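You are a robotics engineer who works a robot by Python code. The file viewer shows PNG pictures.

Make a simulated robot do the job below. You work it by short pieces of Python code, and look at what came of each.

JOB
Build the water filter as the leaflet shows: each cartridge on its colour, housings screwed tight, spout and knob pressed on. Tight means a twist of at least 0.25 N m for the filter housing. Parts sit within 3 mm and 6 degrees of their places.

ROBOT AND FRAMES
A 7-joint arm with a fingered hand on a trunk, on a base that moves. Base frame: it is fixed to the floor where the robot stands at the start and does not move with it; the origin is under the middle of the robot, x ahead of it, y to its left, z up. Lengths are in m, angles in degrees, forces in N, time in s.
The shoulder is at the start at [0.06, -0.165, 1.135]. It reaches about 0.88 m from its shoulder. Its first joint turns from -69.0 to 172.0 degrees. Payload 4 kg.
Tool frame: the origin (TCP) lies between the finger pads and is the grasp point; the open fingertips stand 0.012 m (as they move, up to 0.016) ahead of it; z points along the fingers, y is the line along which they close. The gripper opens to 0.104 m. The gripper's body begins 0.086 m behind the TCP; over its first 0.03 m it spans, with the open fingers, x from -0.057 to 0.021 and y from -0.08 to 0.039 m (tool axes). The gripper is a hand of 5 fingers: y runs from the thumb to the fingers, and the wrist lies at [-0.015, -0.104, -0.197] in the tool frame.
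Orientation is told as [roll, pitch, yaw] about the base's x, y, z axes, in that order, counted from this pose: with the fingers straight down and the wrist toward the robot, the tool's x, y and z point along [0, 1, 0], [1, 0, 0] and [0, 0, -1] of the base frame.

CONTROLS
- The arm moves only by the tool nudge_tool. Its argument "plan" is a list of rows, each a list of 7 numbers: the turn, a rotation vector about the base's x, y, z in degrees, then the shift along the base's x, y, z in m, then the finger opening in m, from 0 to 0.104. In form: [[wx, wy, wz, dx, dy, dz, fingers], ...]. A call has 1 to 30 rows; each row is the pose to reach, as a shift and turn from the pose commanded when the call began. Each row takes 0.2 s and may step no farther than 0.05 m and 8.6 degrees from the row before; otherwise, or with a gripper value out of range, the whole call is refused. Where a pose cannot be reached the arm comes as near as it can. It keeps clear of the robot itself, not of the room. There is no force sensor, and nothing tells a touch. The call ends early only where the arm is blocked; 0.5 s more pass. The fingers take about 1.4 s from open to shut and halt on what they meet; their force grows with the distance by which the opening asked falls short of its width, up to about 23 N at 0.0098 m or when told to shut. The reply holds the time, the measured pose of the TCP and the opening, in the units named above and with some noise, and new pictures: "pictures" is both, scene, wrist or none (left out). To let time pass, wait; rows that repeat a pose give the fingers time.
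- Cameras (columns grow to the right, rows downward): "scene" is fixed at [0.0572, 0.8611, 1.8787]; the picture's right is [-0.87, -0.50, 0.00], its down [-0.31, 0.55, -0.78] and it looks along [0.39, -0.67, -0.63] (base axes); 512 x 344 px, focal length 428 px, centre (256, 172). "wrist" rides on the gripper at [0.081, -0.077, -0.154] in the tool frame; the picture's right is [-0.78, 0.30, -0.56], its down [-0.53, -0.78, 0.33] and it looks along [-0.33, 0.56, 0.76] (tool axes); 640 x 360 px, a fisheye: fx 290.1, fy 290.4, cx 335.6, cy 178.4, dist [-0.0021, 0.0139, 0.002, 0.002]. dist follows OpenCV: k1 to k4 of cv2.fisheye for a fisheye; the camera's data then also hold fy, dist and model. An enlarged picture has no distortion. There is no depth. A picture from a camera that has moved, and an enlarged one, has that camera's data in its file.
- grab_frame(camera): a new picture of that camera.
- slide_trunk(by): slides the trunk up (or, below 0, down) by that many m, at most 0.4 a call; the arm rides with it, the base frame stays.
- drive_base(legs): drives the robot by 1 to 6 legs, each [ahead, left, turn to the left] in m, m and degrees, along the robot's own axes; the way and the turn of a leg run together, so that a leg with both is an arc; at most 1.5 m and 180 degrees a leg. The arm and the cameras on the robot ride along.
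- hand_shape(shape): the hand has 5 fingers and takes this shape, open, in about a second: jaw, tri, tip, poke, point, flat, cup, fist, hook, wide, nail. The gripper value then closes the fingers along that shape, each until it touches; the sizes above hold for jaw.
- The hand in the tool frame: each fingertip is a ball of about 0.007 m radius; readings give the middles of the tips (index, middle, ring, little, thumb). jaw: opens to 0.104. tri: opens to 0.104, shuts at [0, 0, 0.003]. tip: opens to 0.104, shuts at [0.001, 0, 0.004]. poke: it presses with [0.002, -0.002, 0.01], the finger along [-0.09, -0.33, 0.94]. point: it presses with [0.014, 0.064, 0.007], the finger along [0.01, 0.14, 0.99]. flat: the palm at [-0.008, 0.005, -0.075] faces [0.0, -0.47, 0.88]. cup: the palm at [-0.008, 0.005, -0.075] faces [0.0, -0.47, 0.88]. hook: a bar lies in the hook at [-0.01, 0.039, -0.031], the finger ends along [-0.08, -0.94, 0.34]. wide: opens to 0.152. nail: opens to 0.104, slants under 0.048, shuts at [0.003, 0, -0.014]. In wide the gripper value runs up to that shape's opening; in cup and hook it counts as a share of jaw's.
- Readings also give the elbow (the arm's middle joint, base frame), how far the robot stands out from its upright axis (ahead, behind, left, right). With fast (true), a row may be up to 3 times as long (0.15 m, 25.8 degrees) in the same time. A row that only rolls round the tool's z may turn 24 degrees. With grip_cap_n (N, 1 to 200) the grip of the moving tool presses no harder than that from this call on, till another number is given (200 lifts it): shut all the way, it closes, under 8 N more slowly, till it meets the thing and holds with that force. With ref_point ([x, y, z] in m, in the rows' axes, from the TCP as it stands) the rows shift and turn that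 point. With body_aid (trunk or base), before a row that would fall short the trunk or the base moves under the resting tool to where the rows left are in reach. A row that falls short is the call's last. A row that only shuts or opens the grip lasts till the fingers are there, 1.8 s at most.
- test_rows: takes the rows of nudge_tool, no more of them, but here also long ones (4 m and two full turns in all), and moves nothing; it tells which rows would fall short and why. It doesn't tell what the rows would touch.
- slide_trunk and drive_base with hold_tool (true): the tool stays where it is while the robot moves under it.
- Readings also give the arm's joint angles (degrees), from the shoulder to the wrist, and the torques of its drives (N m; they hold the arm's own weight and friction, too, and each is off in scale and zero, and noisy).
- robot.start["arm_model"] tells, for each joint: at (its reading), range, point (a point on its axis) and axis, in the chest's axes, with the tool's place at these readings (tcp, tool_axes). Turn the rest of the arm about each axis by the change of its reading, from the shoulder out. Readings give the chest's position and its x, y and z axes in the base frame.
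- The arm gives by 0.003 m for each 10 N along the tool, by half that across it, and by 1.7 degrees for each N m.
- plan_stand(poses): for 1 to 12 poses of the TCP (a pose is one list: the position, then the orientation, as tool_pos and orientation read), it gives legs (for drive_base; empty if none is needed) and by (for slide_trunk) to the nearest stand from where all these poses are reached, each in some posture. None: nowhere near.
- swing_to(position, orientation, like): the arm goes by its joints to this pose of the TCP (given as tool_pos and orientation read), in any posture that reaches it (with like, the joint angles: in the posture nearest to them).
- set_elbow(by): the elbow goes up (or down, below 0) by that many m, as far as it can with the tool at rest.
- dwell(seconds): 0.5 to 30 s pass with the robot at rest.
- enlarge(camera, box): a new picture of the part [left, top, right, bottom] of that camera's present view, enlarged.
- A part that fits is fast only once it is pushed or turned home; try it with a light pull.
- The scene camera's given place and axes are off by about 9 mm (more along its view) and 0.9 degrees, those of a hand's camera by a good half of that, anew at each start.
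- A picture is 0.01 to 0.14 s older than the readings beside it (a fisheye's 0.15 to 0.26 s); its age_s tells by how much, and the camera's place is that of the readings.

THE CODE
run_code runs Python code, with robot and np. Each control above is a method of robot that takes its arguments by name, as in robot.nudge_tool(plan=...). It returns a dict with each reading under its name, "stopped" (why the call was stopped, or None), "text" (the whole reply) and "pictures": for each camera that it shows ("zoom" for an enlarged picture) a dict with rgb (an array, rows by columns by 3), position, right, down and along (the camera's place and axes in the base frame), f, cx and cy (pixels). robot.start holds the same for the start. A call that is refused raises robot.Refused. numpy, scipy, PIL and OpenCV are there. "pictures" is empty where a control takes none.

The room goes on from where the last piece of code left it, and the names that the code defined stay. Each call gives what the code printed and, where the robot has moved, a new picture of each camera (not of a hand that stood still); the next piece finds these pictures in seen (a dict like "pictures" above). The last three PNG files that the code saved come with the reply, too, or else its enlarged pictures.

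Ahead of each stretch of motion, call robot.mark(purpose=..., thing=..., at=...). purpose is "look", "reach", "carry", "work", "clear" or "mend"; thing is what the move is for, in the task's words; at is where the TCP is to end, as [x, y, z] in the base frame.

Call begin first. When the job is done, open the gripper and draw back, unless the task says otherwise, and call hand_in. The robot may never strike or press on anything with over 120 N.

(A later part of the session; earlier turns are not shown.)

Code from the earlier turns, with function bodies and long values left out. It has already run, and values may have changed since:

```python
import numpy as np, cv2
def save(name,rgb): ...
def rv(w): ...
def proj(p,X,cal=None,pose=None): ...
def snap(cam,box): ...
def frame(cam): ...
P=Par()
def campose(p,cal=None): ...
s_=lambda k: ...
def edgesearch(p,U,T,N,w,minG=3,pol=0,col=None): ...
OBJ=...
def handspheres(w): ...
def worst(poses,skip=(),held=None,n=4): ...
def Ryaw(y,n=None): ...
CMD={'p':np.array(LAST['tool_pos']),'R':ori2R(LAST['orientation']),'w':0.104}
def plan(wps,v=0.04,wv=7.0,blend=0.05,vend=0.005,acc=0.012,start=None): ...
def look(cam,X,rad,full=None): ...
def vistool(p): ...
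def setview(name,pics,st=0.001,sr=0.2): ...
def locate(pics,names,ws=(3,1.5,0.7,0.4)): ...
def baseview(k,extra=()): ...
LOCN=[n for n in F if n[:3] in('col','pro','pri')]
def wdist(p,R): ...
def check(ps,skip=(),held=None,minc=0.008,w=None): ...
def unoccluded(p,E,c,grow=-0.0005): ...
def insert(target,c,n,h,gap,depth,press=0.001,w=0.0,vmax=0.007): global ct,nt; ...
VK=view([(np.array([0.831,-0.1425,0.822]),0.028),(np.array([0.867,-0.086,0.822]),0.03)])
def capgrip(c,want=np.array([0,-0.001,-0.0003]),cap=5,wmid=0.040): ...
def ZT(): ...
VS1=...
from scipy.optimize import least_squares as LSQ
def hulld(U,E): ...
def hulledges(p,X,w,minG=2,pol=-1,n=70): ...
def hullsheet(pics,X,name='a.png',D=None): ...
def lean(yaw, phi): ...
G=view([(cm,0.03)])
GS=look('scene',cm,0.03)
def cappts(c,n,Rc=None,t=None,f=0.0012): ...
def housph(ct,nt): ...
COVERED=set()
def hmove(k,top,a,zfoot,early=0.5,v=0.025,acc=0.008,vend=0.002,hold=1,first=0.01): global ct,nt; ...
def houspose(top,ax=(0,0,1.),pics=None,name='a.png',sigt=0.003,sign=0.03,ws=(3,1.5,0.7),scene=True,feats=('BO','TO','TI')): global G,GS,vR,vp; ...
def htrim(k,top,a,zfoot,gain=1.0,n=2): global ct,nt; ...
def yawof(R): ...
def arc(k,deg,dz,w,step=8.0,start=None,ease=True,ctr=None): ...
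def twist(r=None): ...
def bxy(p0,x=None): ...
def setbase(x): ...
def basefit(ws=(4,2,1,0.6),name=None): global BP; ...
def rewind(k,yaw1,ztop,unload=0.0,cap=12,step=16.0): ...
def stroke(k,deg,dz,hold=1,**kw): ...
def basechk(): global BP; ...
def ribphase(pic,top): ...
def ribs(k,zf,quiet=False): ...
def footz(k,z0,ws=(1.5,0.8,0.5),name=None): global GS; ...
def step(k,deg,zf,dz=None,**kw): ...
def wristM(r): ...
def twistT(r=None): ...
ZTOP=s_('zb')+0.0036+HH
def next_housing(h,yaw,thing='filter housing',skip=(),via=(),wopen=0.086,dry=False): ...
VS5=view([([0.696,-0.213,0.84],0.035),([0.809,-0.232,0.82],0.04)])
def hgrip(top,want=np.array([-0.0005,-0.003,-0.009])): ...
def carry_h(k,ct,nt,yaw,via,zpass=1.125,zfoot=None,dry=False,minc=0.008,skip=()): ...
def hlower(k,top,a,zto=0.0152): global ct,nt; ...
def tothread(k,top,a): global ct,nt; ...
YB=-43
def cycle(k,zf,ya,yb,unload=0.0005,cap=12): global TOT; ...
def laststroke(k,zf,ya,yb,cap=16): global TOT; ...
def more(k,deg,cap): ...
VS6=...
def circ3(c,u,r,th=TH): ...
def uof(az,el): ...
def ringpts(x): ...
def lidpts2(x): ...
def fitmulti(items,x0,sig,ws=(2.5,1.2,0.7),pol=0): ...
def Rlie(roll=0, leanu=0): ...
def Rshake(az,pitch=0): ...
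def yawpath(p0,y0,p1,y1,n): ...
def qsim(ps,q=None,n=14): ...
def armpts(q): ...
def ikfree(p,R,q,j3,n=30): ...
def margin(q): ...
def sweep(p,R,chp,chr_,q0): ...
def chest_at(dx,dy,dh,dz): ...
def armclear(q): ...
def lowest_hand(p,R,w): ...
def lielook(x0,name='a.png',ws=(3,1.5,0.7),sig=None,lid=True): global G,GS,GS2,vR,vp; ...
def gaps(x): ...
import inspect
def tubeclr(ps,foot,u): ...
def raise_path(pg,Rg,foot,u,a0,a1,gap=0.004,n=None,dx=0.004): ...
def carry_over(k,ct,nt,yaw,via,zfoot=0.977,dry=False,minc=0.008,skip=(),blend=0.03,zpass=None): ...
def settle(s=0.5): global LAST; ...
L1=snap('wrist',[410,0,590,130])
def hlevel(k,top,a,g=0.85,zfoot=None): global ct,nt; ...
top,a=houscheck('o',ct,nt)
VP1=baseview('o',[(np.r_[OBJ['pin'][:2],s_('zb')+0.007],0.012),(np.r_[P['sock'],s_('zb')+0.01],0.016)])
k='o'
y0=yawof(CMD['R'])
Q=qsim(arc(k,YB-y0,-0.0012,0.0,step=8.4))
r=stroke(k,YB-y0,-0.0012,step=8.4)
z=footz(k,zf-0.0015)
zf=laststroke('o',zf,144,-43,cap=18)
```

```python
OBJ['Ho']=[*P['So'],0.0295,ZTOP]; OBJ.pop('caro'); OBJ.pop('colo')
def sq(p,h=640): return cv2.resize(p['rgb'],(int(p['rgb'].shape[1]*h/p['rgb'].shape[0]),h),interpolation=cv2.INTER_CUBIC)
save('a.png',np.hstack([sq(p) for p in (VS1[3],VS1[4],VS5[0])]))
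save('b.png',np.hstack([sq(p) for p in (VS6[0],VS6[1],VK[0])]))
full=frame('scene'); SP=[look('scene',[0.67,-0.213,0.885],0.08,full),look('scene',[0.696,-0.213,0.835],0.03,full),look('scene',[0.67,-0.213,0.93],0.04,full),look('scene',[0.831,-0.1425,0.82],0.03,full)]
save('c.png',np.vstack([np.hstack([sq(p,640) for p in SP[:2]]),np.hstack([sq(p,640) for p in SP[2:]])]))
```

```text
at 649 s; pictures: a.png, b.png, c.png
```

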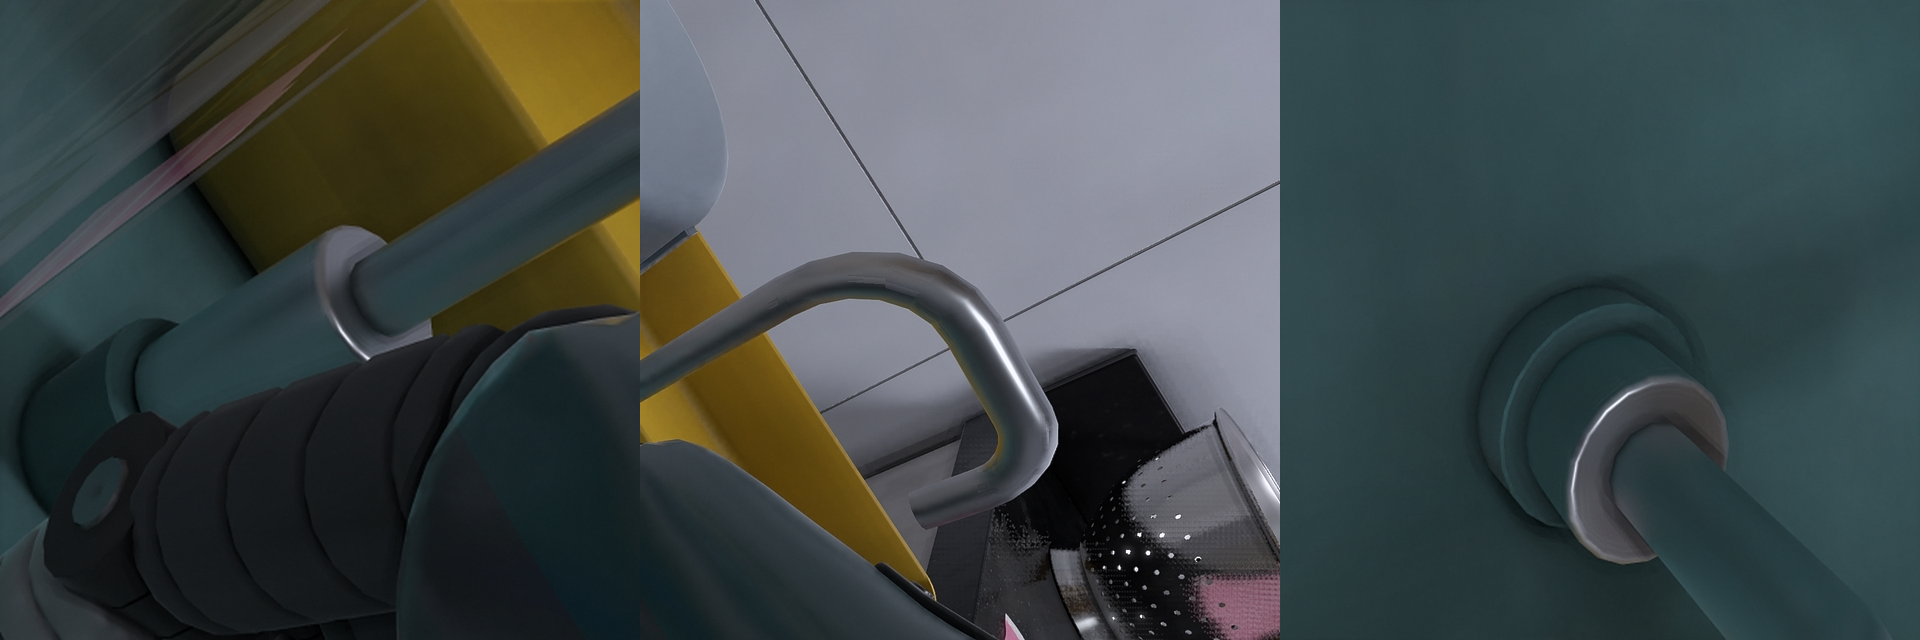

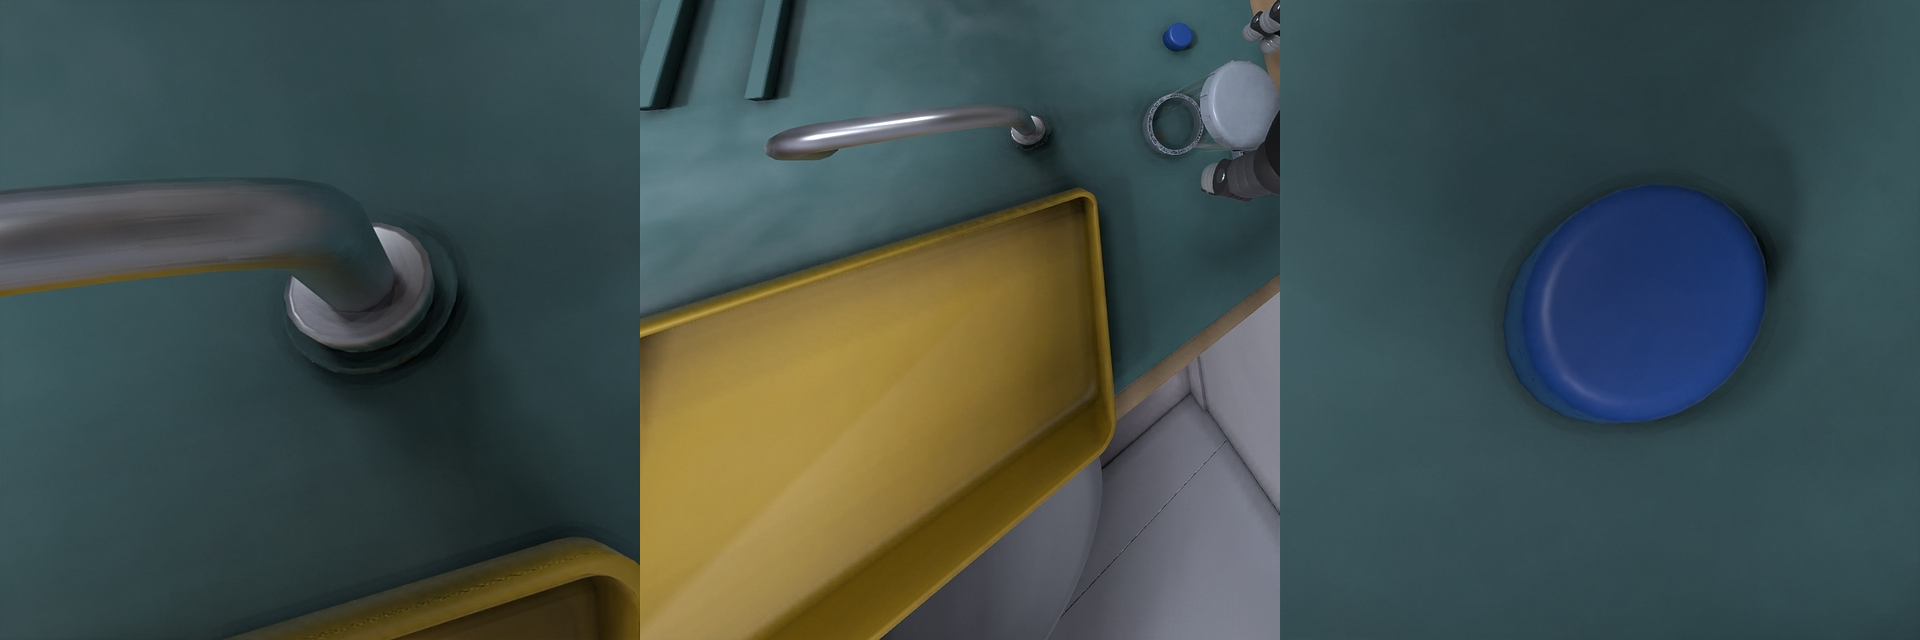

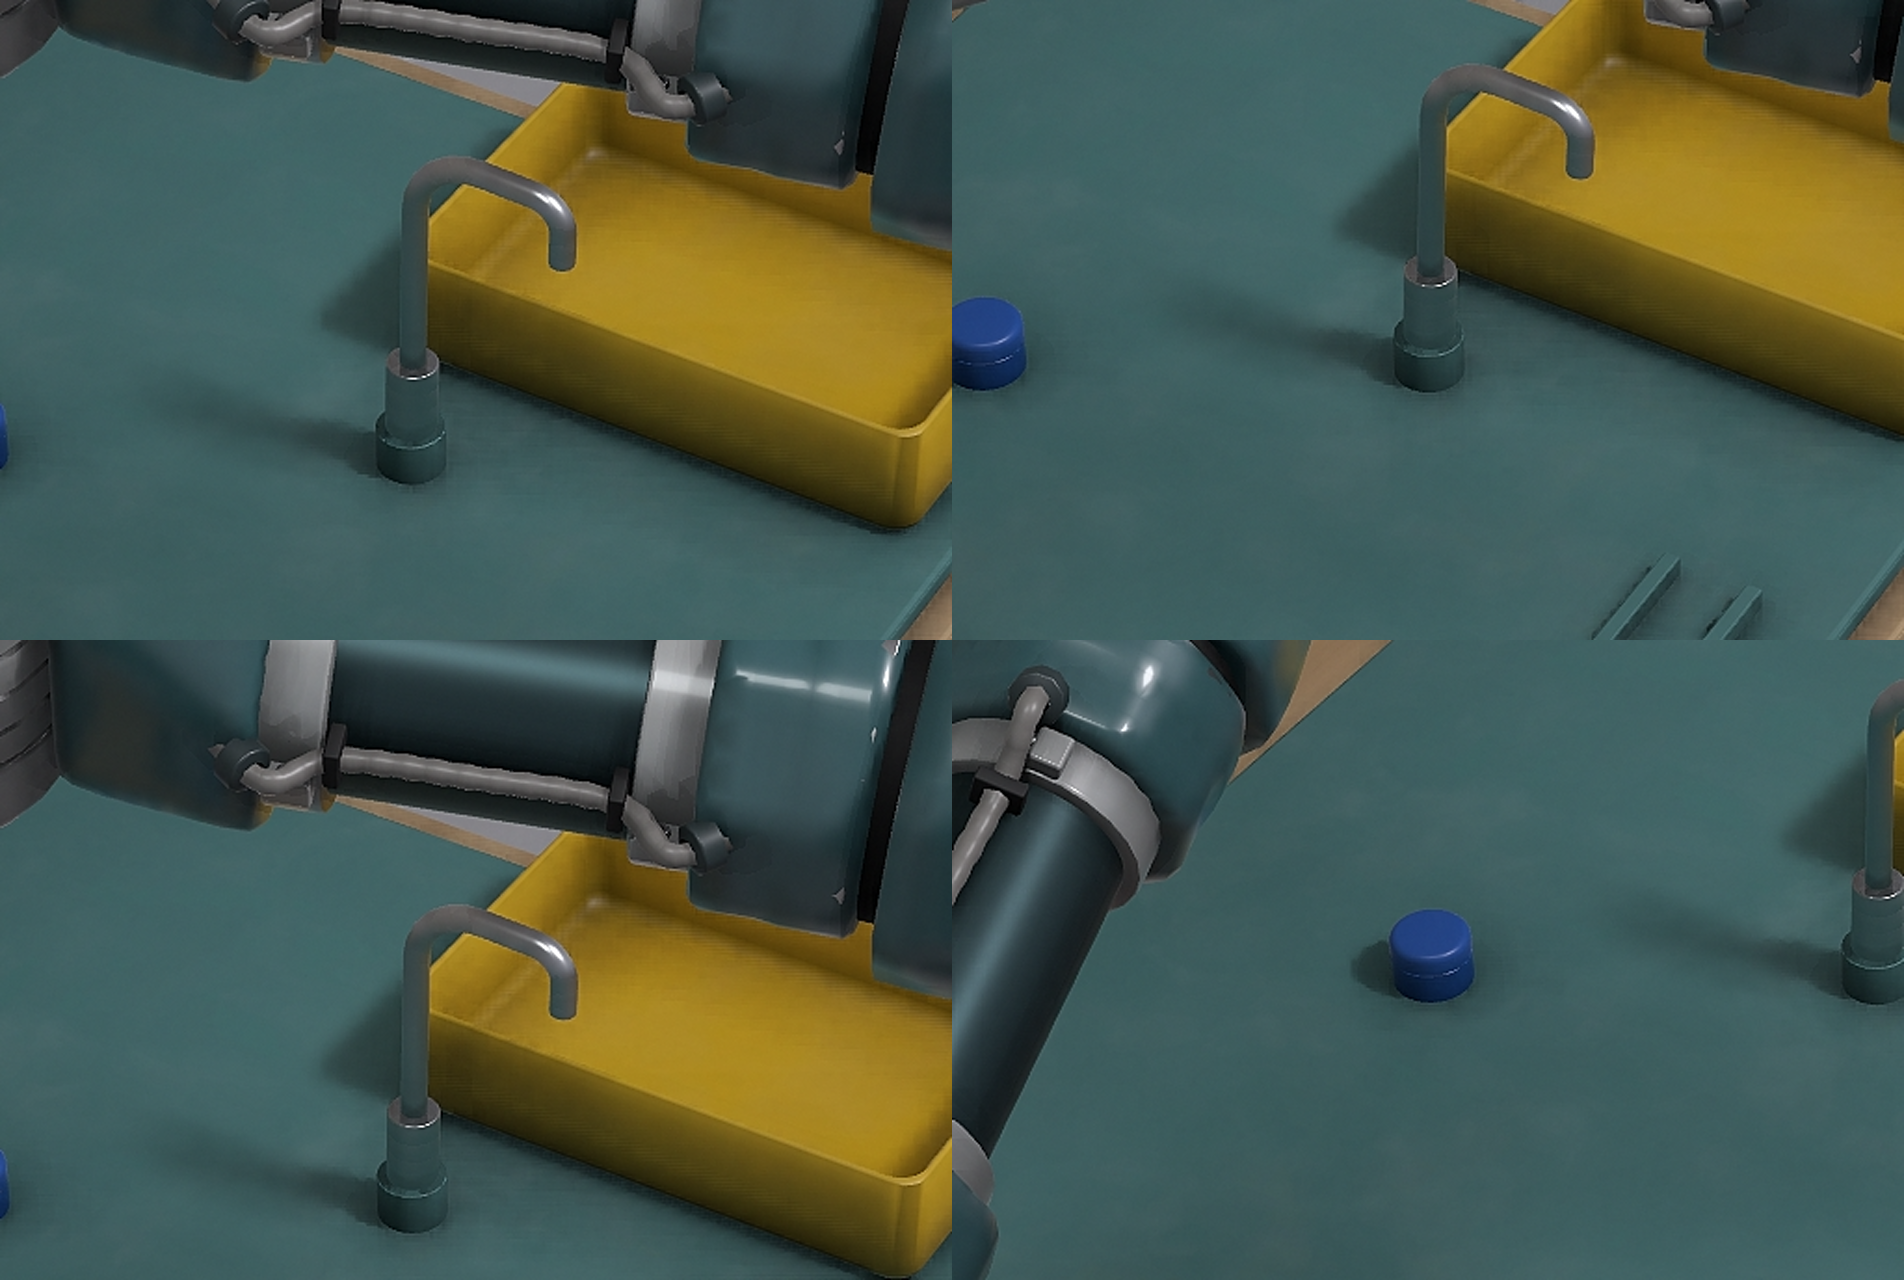

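```python
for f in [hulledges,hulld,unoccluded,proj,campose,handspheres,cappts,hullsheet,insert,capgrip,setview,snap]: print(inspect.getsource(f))
im=L1['rgb']; print(im.shape); c=im[110:250,370:540]; save('a.png',cv2.resize(c,None,fx=6,fy=6,interpolation=cv2.INTER_CUBIC))
z=snap('scene',[165,85,255,145]); save('b.png',sq(z,900))
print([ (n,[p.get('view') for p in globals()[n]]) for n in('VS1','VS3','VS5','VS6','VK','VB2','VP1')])
```

```text
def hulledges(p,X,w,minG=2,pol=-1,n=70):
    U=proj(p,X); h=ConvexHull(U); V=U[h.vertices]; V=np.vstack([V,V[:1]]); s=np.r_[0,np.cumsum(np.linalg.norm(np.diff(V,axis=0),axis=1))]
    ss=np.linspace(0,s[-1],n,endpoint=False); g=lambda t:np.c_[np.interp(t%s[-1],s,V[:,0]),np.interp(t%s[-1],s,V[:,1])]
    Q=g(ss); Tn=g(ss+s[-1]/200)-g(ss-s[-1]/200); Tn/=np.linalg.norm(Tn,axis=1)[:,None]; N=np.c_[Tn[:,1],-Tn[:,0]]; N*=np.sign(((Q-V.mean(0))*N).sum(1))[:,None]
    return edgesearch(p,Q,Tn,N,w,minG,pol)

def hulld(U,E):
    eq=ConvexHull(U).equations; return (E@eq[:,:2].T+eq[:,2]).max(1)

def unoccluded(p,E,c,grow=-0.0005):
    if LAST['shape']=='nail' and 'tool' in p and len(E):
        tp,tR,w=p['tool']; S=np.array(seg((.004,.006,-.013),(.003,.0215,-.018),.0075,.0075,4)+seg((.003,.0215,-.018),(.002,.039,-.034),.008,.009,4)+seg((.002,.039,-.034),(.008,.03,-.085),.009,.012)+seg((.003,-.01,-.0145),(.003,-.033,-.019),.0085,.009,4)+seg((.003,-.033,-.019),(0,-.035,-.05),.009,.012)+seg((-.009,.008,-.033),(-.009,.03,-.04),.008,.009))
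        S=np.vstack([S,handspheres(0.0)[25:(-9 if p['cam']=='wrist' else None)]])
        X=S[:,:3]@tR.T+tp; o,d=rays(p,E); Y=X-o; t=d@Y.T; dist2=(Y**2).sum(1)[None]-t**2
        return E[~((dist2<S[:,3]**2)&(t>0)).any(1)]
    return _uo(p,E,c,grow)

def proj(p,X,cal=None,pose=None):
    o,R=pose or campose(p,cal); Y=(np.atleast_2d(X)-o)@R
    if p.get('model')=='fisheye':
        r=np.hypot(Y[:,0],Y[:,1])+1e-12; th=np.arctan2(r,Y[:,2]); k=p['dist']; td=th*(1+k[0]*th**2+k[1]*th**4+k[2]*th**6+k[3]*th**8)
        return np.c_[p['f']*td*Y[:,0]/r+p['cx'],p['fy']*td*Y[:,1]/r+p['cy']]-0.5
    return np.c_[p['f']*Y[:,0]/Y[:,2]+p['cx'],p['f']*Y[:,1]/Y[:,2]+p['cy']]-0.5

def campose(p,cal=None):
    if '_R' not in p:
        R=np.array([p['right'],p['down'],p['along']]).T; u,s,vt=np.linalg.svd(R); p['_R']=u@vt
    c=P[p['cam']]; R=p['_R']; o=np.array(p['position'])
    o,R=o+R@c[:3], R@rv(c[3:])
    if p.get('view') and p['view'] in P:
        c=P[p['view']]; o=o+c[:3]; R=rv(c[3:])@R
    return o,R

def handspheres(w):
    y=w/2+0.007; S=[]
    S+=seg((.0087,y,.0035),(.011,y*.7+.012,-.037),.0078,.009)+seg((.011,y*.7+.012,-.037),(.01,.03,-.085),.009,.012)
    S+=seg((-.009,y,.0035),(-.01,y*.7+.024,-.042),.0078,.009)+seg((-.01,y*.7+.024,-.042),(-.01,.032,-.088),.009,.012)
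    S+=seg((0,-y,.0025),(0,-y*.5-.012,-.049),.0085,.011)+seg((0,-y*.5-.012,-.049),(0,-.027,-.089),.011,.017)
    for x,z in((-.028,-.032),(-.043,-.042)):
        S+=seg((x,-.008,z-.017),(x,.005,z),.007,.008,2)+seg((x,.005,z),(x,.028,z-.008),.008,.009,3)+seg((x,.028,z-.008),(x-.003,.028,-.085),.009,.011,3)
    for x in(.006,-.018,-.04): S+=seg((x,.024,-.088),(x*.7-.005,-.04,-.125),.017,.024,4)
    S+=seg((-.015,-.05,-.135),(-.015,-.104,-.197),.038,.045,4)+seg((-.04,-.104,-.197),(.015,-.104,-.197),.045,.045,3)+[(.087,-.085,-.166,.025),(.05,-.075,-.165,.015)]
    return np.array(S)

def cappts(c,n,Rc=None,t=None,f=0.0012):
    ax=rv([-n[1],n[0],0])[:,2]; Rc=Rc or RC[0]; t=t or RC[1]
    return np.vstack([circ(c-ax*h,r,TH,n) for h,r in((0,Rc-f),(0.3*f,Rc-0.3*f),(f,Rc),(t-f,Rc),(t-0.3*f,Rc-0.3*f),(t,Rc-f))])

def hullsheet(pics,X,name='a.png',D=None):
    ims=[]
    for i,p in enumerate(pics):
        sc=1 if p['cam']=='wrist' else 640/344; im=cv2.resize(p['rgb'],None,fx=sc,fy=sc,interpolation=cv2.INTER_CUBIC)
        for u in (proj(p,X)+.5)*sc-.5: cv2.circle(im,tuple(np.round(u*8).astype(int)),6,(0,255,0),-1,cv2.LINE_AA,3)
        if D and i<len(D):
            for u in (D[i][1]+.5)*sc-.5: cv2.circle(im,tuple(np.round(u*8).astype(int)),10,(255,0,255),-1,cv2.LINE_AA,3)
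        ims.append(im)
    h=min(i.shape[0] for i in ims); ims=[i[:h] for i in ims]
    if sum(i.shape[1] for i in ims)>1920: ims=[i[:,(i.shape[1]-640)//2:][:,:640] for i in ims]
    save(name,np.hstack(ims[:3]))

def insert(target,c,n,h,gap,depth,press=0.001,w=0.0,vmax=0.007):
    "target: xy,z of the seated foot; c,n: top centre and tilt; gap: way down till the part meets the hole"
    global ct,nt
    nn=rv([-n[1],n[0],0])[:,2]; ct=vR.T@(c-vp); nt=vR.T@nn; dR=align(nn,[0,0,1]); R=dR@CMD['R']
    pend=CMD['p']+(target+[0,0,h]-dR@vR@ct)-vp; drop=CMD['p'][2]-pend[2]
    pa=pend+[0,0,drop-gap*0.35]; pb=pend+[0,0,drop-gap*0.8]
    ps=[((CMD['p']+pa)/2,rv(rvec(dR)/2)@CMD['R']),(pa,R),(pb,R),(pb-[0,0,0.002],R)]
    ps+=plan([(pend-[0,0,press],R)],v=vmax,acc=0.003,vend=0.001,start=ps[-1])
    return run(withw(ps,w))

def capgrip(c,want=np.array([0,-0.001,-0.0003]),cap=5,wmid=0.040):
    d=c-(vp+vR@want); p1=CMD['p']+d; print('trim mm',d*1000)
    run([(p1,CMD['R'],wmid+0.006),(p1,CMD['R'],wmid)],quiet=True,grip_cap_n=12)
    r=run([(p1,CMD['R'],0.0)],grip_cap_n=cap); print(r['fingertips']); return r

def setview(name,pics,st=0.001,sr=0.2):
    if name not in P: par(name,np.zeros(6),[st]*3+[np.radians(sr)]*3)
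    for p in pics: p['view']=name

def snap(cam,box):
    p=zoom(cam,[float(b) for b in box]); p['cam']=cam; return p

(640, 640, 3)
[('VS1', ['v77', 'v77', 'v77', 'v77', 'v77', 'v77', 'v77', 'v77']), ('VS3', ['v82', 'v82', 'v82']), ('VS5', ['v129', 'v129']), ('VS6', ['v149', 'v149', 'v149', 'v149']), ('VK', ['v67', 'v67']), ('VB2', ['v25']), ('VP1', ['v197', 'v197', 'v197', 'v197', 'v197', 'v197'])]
at 649 s; pictures: a.png, b.png
```

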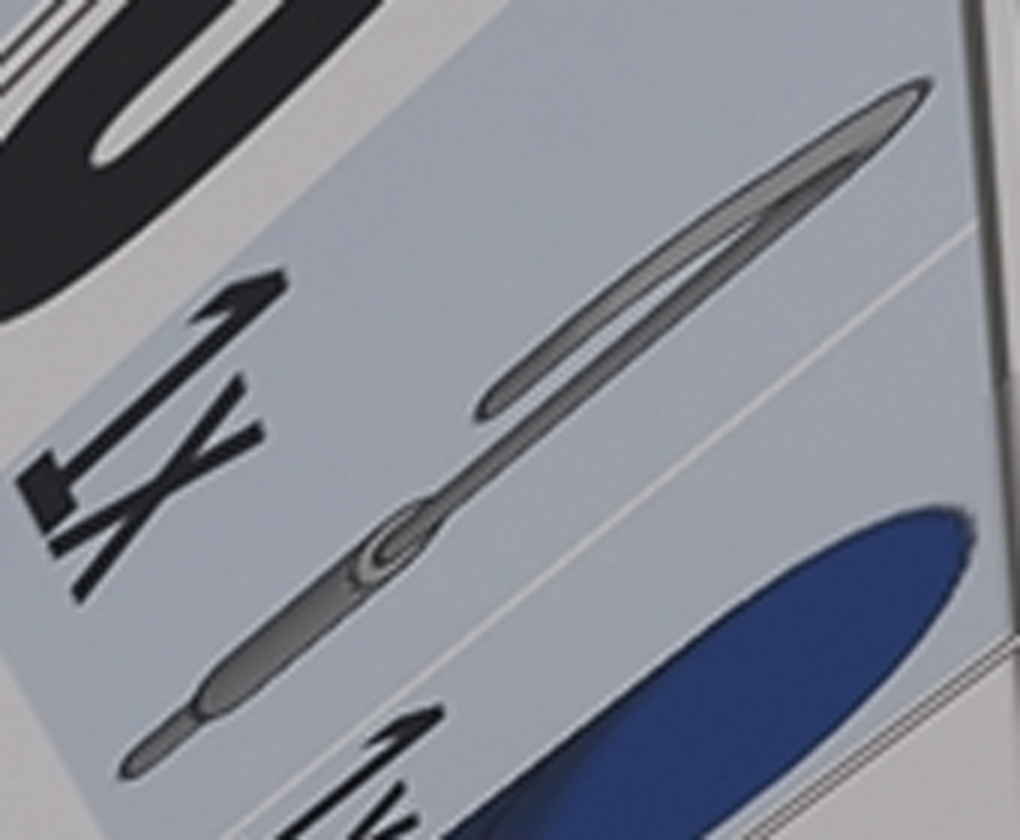

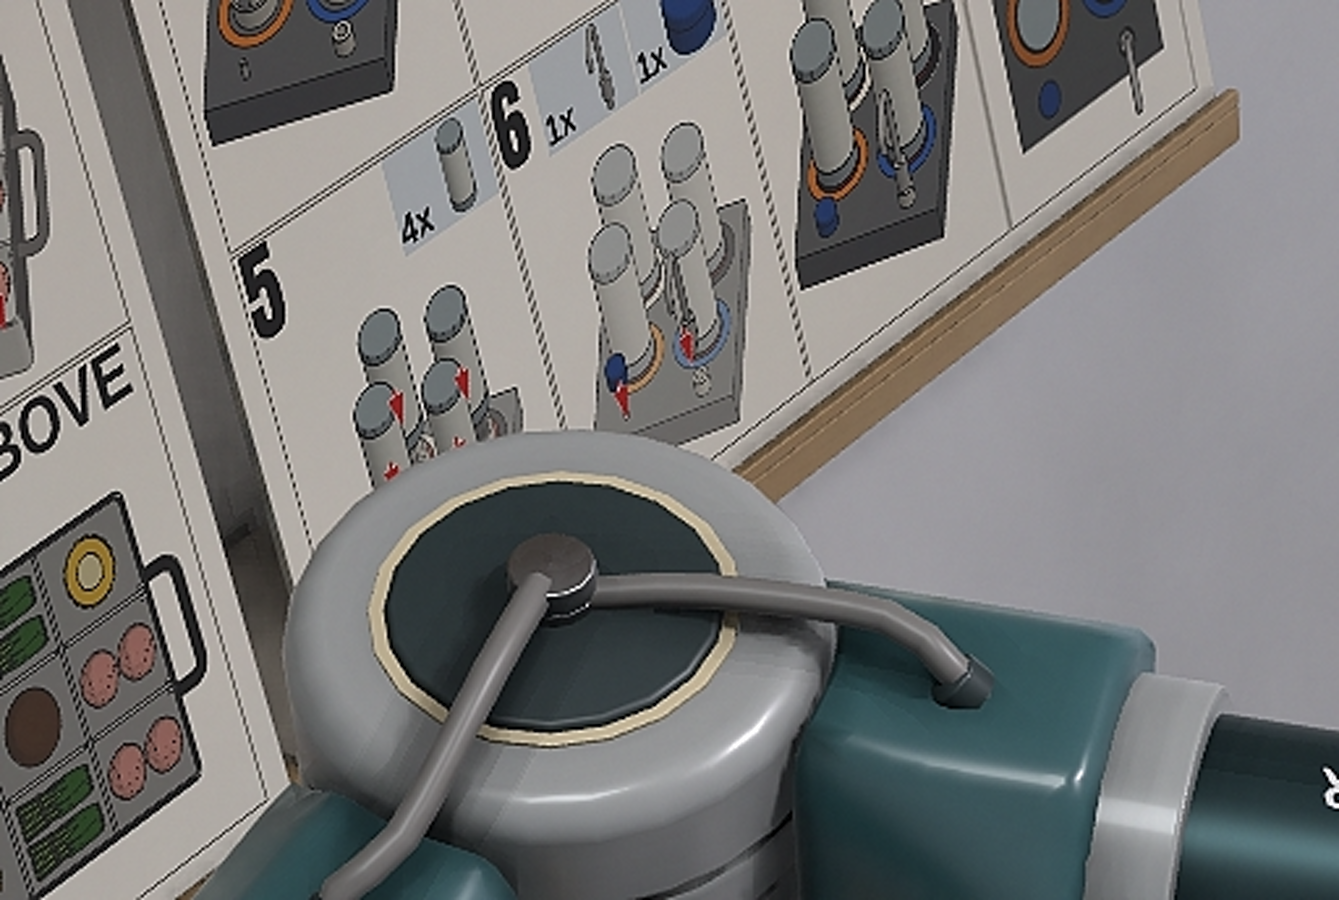

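```python
SG=dict(Rb=0.0085,hb=0.026,r=0.0045,z1=0.100,r1=0.020,L=0.057,r2=0.016,zt=0.092,rs=0.0048,ls=0.015)
def spline(g):
    a=np.linspace(0,np.pi/2,9); top=g['z1']+g['r1']
    C=[(0,z) for z in np.linspace(g['hb']+0.006,g['z1'],16)[:-1]]+[(g['r1']*(1-np.cos(t)),g['z1']+g['r1']*np.sin(t)) for t in a]
    C+=[(x,top) for x in np.linspace(g['r1'],g['L']-g['r2'],7)[1:-1]]+[(g['L']-g['r2']+g['r2']*np.sin(t),top-g['r2']+g['r2']*np.cos(t)) for t in a[::1]]
    C+=[(g['L'],z) for z in np.linspace(top-g['r2'],g['zt']+0.001,5)[1:]]
    C=np.array(C); return np.c_[C[:,0],0*C[:,0],C[:,1]]
def spR(x): return rv([-x[4],x[3],0])@rv([0,0,x[5]])   # x: shoulder xyz, tilt xy, azimuth
def sil(p,C,r):
    o=campose(p)[0]; T=np.gradient(C,axis=0); n=np.cross(T,C-o); n/=np.linalg.norm(n,axis=1)[:,None]
    return [C+r*n,C-r*n]
def rim(p,c,ax,r,near,n=14,span=1.25):
    o=campose(p)[0]; d=o-c; d-=ax*(d@ax); d/=np.linalg.norm(d); e=np.cross(ax,d); t=np.linspace(-span,span,n)+(0 if near else np.pi)
    return c+r*(np.outer(np.cos(t),d)+np.outer(np.sin(t),e))
def spcurves(p,x,g,parts):
    R=spR(x); W=lambda C:np.asarray(C)@R.T+x[:3]; ax=R[:,2]; out=[]
    Z=lambda a,b,n:W(np.c_[np.zeros((n,2)),np.linspace(a,b,n)])
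    if 'tube' in parts: out+=sil(p,W(spline(g)),g['r'])
    if 'riser' in parts: out+=sil(p,W(spline(g)[:15]),g['r'])
    if 'arm' in parts: out+=sil(p,W(spline(g)[15:]),g['r'])
    if 'body' in parts: out+=sil(p,Z(0.002,g['hb']-0.002,10),g['Rb'])
    if 'btop' in parts: out+=[rim(p,W([0,0,g['hb']-0.0005]),ax,g['Rb']-0.0002,False)[s] for s in(slice(0,4),slice(10,14))]
    if 'bbot' in parts: out+=[rim(p,W([0,0,0.0003]),ax,g['Rb'],True)]
    if 'tip' in parts: out+=[rim(p,W([g['L'],0,g['zt']]),ax,g['r'],True,8)]
    if 'stem' in parts: out+=sil(p,Z(-g['ls']+0.001,-0.003,10),g['rs'])
    if 'send' in parts: out+=[rim(p,W([0,0,-g['ls']+0.0003]),ax,g['rs']-0.0002,True,10,1.1)]
    return out
def pld(U,E):
    A=U[:-1]; D=np.diff(U,axis=0); L2=(D**2).sum(1)+1e-9; t=((E[:,None]-A)*D).sum(2)/L2; tc=np.clip(t,0,1)
    d=np.linalg.norm(E[:,None]-A-tc[...,None]*D,axis=2); j=d.argmin(1); V=E-A[j]
    return (V[:,0]*D[j,1]-V[:,1]*D[j,0])/np.sqrt(L2[j])
def curvesheet(pics,cf,name='a.png',D=None):
    ims=[]
    for i,p in enumerate(pics):
        sc=640/p['rgb'].shape[0]; im=cv2.resize(p['rgb'],None,fx=sc,fy=sc,interpolation=cv2.INTER_CUBIC)
        for u in (proj(p,np.vstack(cf(i,p)))+.5)*sc-.5:
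            if abs(u).max()<5000: cv2.circle(im,tuple(np.round(u*8).astype(int)),7,(0,255,0),-1,cv2.LINE_AA,3)
        if D:
            for E in D[i]:
                for u in (E+.5)*sc-.5: cv2.circle(im,tuple(np.round(u*8).astype(int)),9,(255,0,255),-1,cv2.LINE_AA,3)
        ims.append(im[:,(im.shape[1]-640)//2:][:,:640])
    ims+=[ims[0]*0]*(-len(ims)%3 if len(ims)>3 else 0)
    save(name,np.vstack([np.hstack(ims[i:i+3]) for i in range(0,len(ims),3)]))
XS=np.array([0.6962,-0.2131,0.828,0,0,np.pi])
PS=[SP[0],VS1[3],VS1[4],VS5[0],VS6[0],VS6[1]]
curvesheet(PS,lambda i,p:spcurves(p,XS,SG,('tube','body','btop','bbot','tip')))
```

```text
at 649 s; pictures: a.png
```

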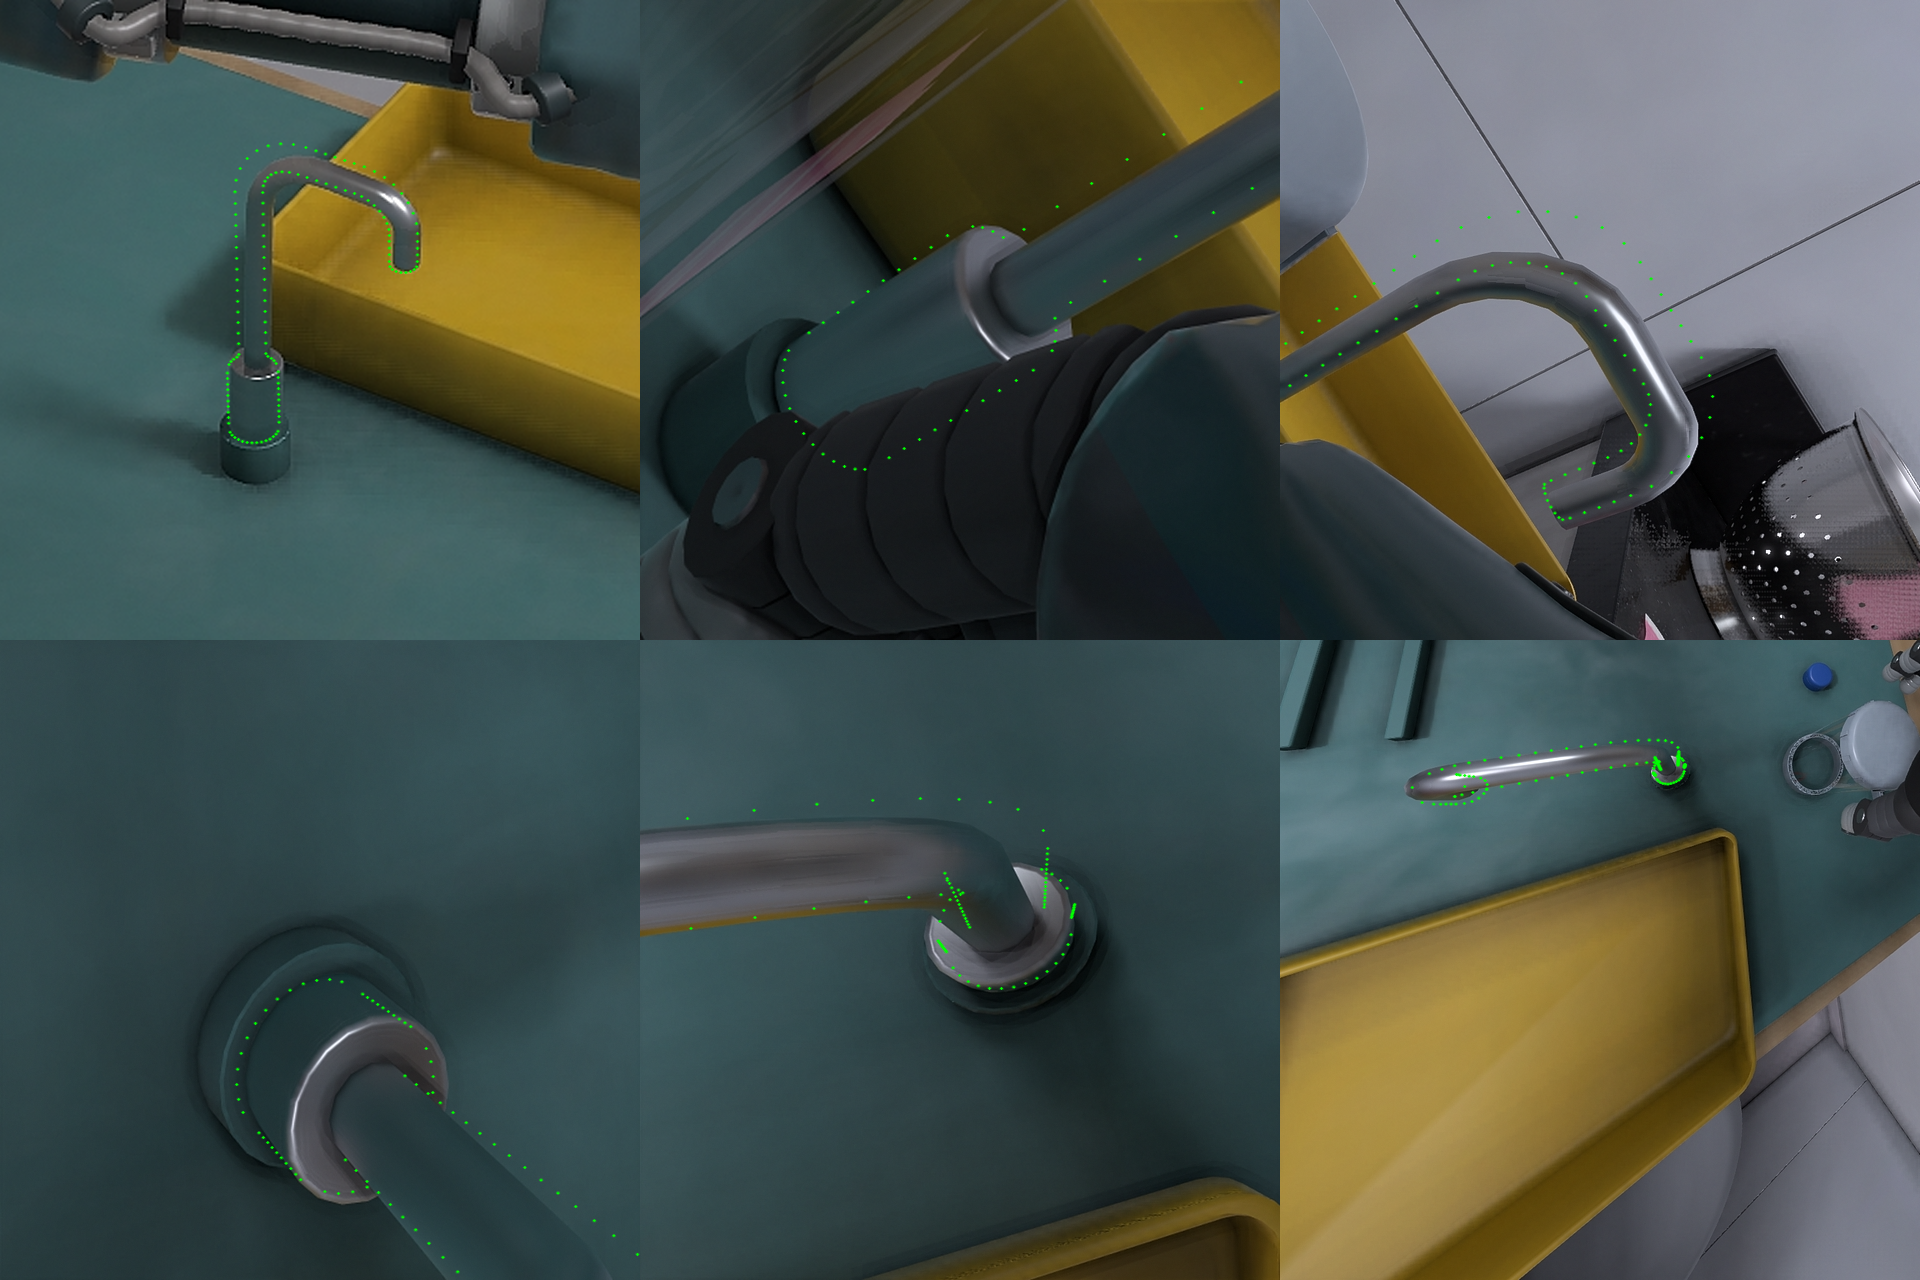

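```python
def curveedges(p,Cs,wm,minG=1.5,occl=True,dens=1):
    o=campose(p)[0]; out=[]
    for C in Cs:
        if dens>1: t=np.linspace(0,len(C)-1,(len(C)-1)*dens+1); C=np.array([np.interp(t,np.arange(len(C)),C[:,j]) for j in range(3)]).T
        U=proj(p,C); T=np.gradient(U,axis=0); T/=np.linalg.norm(T,axis=1)[:,None]+1e-9; N=np.c_[T[:,1],-T[:,0]]; sc=p['f']/np.linalg.norm(C.mean(0)-o)
        E=edgesearch(p,U,T,N,max(1.5,wm*1e-3*sc),minG,0); out.append(unoccluded(p,E,C.mean(0),grow=0.001) if occl else E)
    return out
def fitcurves(pics,cf,x0,sig,ws=(2,1.2,0.7,0.5),views=(),dens=2,quiet=False,xs=None):
    "cf(i,p,x) gives the curves; views: names of view corrections set free too"
    x0=np.array(x0,float); x=x0.copy() if xs is None else np.array(xs,float); sig=np.array(sig,float); n=len(x); vs=np.r_[[0.001]*3,[0.0035]*3]
    y=np.concatenate([x]+[P[v].copy() for v in views]); y0=np.concatenate([x0]+[np.zeros(6) for v in views]); sg=np.concatenate([sig]+[vs]*len(views))
    def st(y):
        for j,v in enumerate(views): P[v][:]=y[n+6*j:n+6*j+6]
    for w in ws:
        st(y); D=[curveedges(p,cf(i,p,y[:n]),w,dens=dens) for i,p in enumerate(pics)]
        S=[max(0.5,0.00012*p['f']/np.linalg.norm(cf(i,p,y[:n])[0].mean(0)-campose(p)[0])) for i,p in enumerate(pics)]
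        def f(y):
            st(y); r=[pld(proj(p,C),E)/S[i]*0.5 for i,p in enumerate(pics) for C,E in zip(cf(i,p,y[:n]),D[i]) if len(E)]
            return np.concatenate(r+[(y-y0)/sg])
        s=LSQ(f,y,x_scale=sg,loss='cauchy',max_nfev=40); y=s.x
    st(y); sd=np.sqrt(np.diag(np.linalg.inv(s.jac.T@s.jac)))
    if not quiet: print('res px',[(sum(map(len,D[i])),round(float(np.median(abs(np.concatenate([pld(proj(p,C),E) for C,E in zip(cf(i,p,y[:n]),D[i]) if len(E)]+[[0]])))),2)) for i,p in enumerate(pics)])
    return y[:n],sd[:n],D
GK=['Rb','hb','r','z1','r1','L','r2','zt']
parts=[('tube','body','btop','bbot','tip'),('riser','body','btop','bbot'),('tube','tip'),('riser','body','btop','bbot'),('arm',),('arm',)]
def cf(i,p,x): return spcurves(p,x[:6],{**SG,**dict(zip(GK,x[6:]))},parts[i])
x0=np.r_[0.6955,-0.2133,0.828,-0.033,0,np.pi,0.009,0.026,0.0043,0.098,0.02,0.054,0.014,0.093]
xs,sd,D=fitcurves(PS,cf,x0,[0.002]*3+[0.03]*2+[0.1]+[0.002]*8,ws=(2.5,1.5,1,0.6),views=('v77','v129','v149'))
print(xs[:3].round(4),np.degrees(xs[3:6]).round(2),dict(zip(GK,xs[6:].round(4))),(sd*1000).round(1))
curvesheet(PS,lambda i,p:cf(i,p,xs),D=D)
```

```text
res px [(226, 0.18), (51, 0.29), (153, 0.27), (101, 0.63), (28, 0.45), (75, 0.17)]
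[ 0.6957 -0.2136  0.8279] [ -1.79  -0.06 178.34] {'Rb': np.float64(0.009), 'hb': np.float64(0.0287), 'r': np.float64(0.0044), 'z1': np.float64(0.0943), 'r1': np.float64(0.0244), 'L': np.float64(0.0551), 'r2': np.float64(0.0114), 'zt': np.float64(0.0957)} [0.6 0.9 1.  3.3 4.7 3.5 0.1 0.3 0.  0.6 0.2 0.2 0.2 0.6]
at 649 s; pictures: a.png
```

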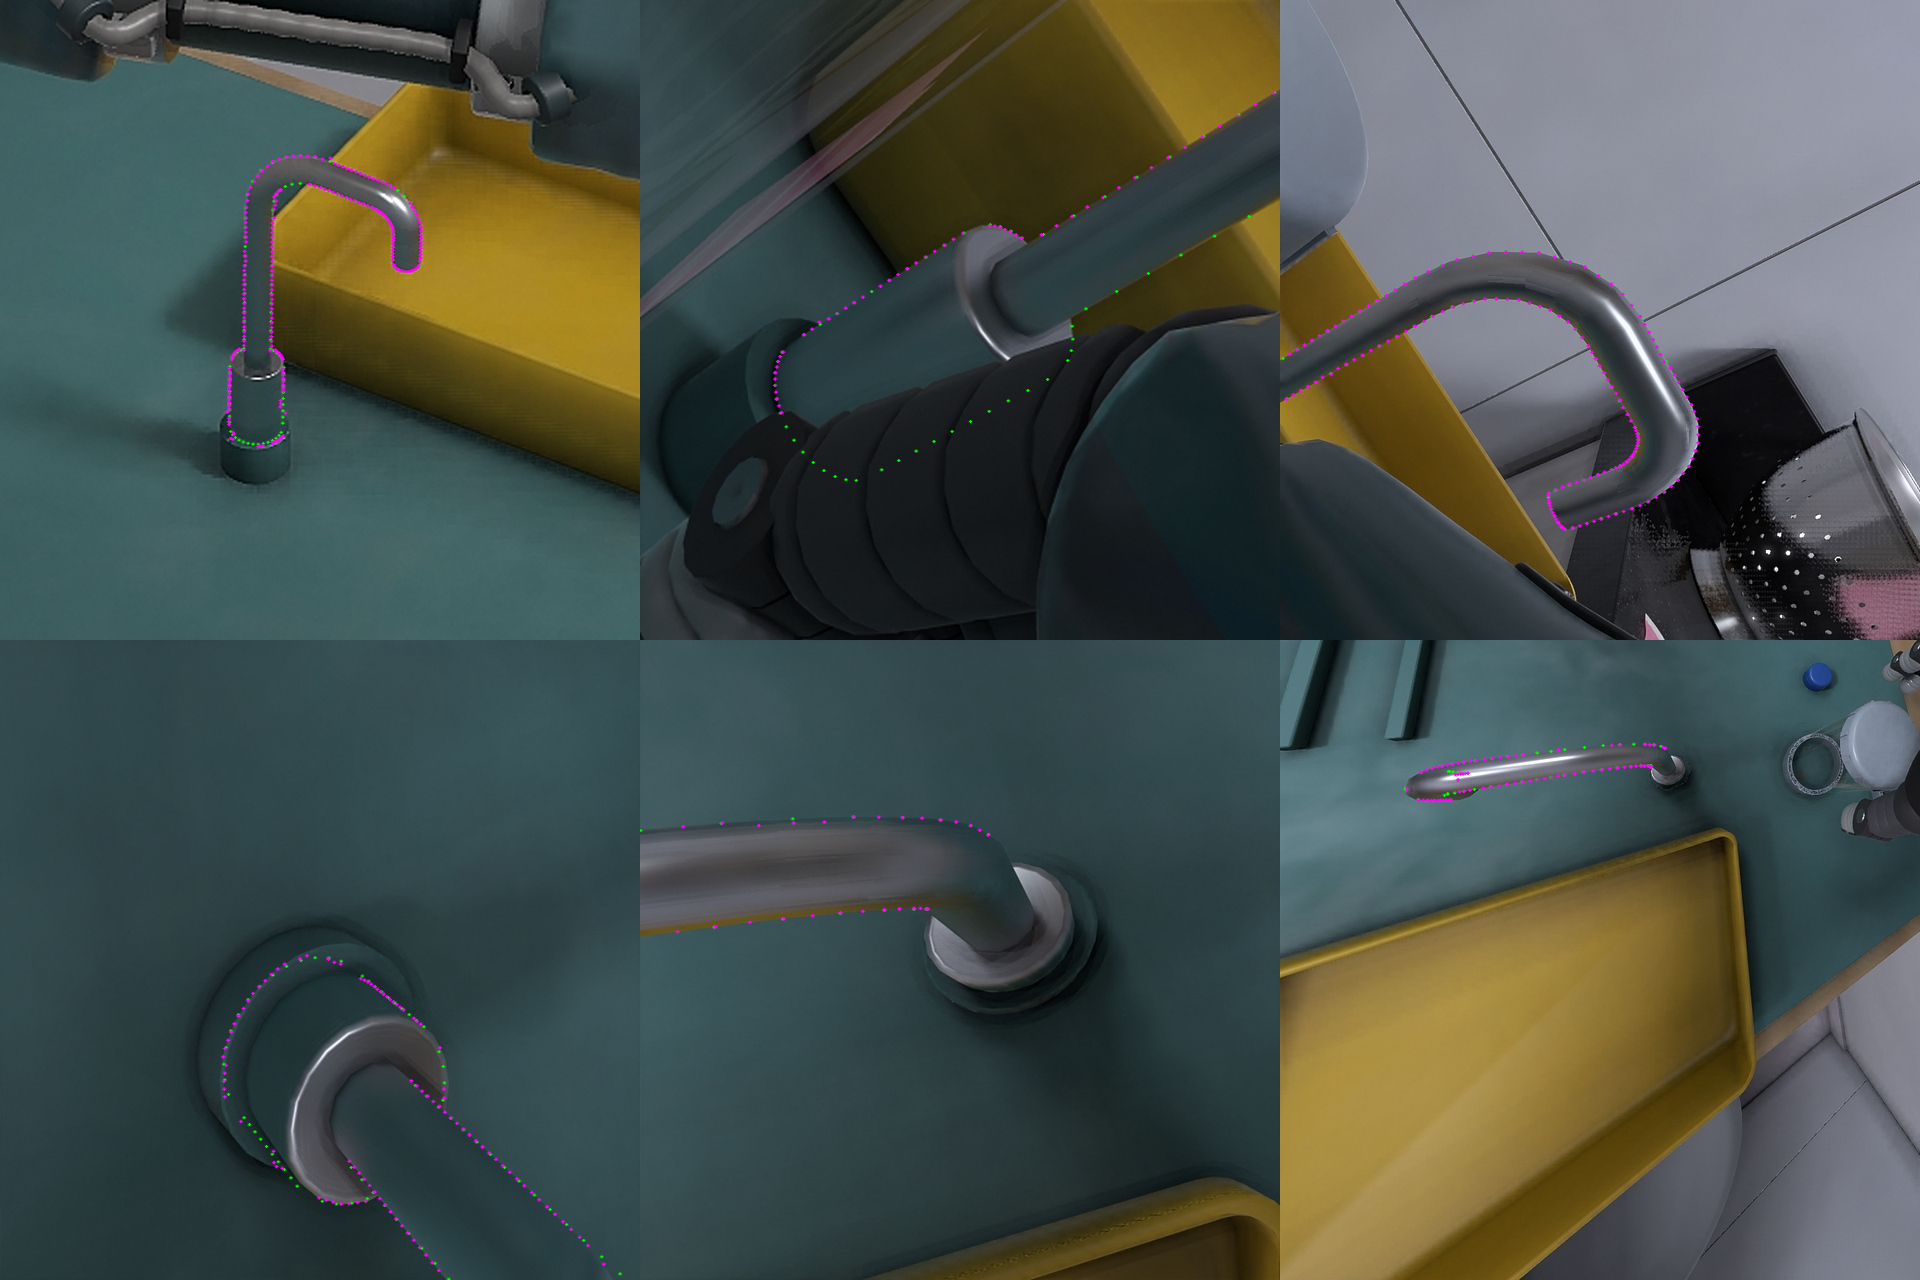

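```python
SG.update(dict(zip(GK,xs[6:]))); XS=xs[:6].copy(); zb=s_('zb')
def spsph(x,g=SG):
    R=spR(x); S=[[*c,g['r']] for c in spline(g)]+[[0,0,z,g['Rb']] for z in(0.009,0.014,0.02)]+[[0,0,z,g['rs']] for z in(-0.004,-0.011)]
    S=np.array(S); S[:,:3]=S[:,:3]@R.T+x[:3]; return S
def spclr(ps,x,skipn=0):
    S=spsph(x); out=[]
    for p,R,w in ps:
        H=handspheres(w); X=H[:,:3]@R.T+p; d=np.linalg.norm(X[:,None]-S[:,:3],axis=2)-H[:,3:]-S[:,3]; i,j=np.unravel_index(d.argmin(),d.shape); out.append((round(float(d.min()),4),int(i),int(j)))
    return out
AZ=np.arctan2(*(P['Sb']-P['Sk']+P['So']-P['Sw'])[::-1])%(2*np.pi); print('front azimuth',np.degrees(AZ))
ZS=zb+0.0156; HGS=0.0935
for off in(0,10,20,30):
    R=Ryaw(np.degrees(AZ)-90+off); p=np.r_[P['sock'],ZS+HGS-0.003]
    print(off,[worst([(p,R,w)],n=1) for w in(0.008,0.036)],spclr([(p+[0,0,0.003],R,w) for w in(0.036,)],np.r_[P['sock'],ZS,0,0,AZ]),round(wdist(p,R),3))
for yaw in(-45,-55,-62,-68):
    R=Ryaw(yaw); p=np.r_[OBJ['pin'][:2],zb+0.013]; q=qsim([(p+[0,0,0.12],R,0),(p+[0,0,0.06],R,0),(p,R,0)])
    print(yaw,[worst([(p,R,w)],skip=['pin'],n=1) for w in(0.024,0.042)],q.round()[[0,2]].tolist())
```

```text
front azimuth 189.88502826374273
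0 [[('Hb', (0.0015, 0, 39))], [('Hb', (0.0015, 0, 39))]] [(0.0114, 21, 17)] 0.377
10 [[('Hb', (0.0015, 0, 39))], [('Hb', (0.0015, 0, 39))]] [(0.0117, 21, 17)] 0.395
20 [[('Hb', (0.0017, 0, 39))], [('Hb', (0.0017, 0, 39))]] [(0.0101, 3, 22)] 0.413
30 [[('Hb', (0.0048, 0, 39))], [('Hb', (0.0048, 0, 39))]] [(0.0063, 3, 23)] 0.43
-45 [[('Ho', (0.0021, 0, 9))], [('Ho', (0.0021, 0, 9))]] [[97.0, 7.0, -105.0, 97.0, 82.0, -110.0, 158.0, 0.0], [87.0, 3.0, -115.0, 91.0, 74.0, -100.0, 161.0, 0.0]]
-55 [[('Ho', (0.0067, 0, 9))], [('Ho', (0.0067, 0, 9))]] [[97.0, 5.0, -105.0, 93.0, 87.0, -112.0, 165.0, 0.0], [87.0, 2.0, -115.0, 86.0, 80.0, -101.0, 167.0, 0.0]]
-62 [[('Ho', (0.0096, 0, 46))], [('Ho', (0.0096, 0, 46))]] [[96.0, 5.0, -104.0, 90.0, 90.0, -113.0, 170.0, 0.0], [87.0, 1.0, -115.0, 83.0, 83.0, -102.0, 170.0, 4.0]]
-68 [[('Ho', (0.012, 0, 46))], [('Ho', (0.012, 0, 46))]] [[97.0, 4.0, -105.0, 87.0, 94.0, -112.0, 170.0, 21.0], [88.0, -0.0, -116.0, 80.0, 88.0, -101.0, 170.0, 22.0]]
at 649 s; pictures: none, as the robot has not moved
```

```python
HGS=0.0975; RSP=lean(-90+25,-5)   # tool in the spout's frame
GPT=np.array([0,0.0005,0.0035])     # where the tube's axis crosses the finger balls, in the tool frame
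def spgrip(x): 
    R=spR(x)@RSP; return x[:3]+spR(x)@[0,0,HGS-0.0035]-R@GPT,R
p,R=spgrip(np.r_[P['sock'],ZS,0,0,AZ]); print(p,yawof(R),[worst([(p,R,w)],n=1) for w in(0.008,0.036)],spclr([(p,R,0.036),(p,R,0.044)],np.r_[P['sock'],ZS,0,0,AZ]))
pg,Rg=spgrip(XS); pg=pg-np.r_[0.0008,-0.0007,0.0005]; print(pg,yawof(Rg))
p0=CMD['p'].copy()
wps=[(np.r_[p0[:2],1.03]+CMD['R']@[0,-0.003,0],CMD['R']),(np.r_[0.70,0.06,1.03],Ryaw(40)),(np.r_[pg[:2]+[-0.002,0],0.985],Rg),(pg,Rg)]
ps=plan(wps,blend=[0.025,0.08,0.028],v=0.046,wv=8.2,acc=0.012,vend=0.003)
ps=[(p,R,0.078 if i<3 else max(0.044,0.078-0.005*(i-2))) for i,(p,R) in enumerate(ps)]
Q=qsim(ps); print(Q.min(0).round(),Q.max(0).round()); check(ps,skip=['Ho','spout','spout2','spout3','spout4'],minc=0.004)
print(spclr(ps[-8:],XS)); print([worst([q_],n=1) for q_ in ps[:6]])
```

```text
[0.6512 0.2197 0.9552] 124.88502826374271 [[('Hb', (0.0124, 0, 31))], [('Hb', (0.0124, 0, 31))]] [(0.0072, 3, 23), (0.0099, 3, 23)]
[ 0.6917 -0.2135  0.9248] 113.32873551967941
[  89.    9. -112.   89.   58. -106. -113.    0.] [112. 109. -99. 136. 128. -54. 144.   0.]
26 rows; clear [('Hb', (0.0199, 0, 10)), ('Hw', (0.0282, 0, 0)), ('Hk', (0.0482, 0, 0))] wrist dist 0.280..0.496 every row is in reach
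[(0.063, 20, 21), (0.043, 20, 21), (0.0353, 20, 21), (0.0282, 0, 23), (0.0111, 0, 22), (0.0107, 1, 23), (0.0105, 2, 23), (0.0105, 3, 23)]
[[('Ho', (0.0069, 0, 20))], [('Ho', (0.02, 0, 20))], [('Ho', (0.0383, 0, 20))], [('Hb', (0.038, 0, 10))], [('Hb', (0.038, 0, 10))], [('Hb', (0.038, 0, 0))]]
at 649 s; pictures: scene, wrist
```

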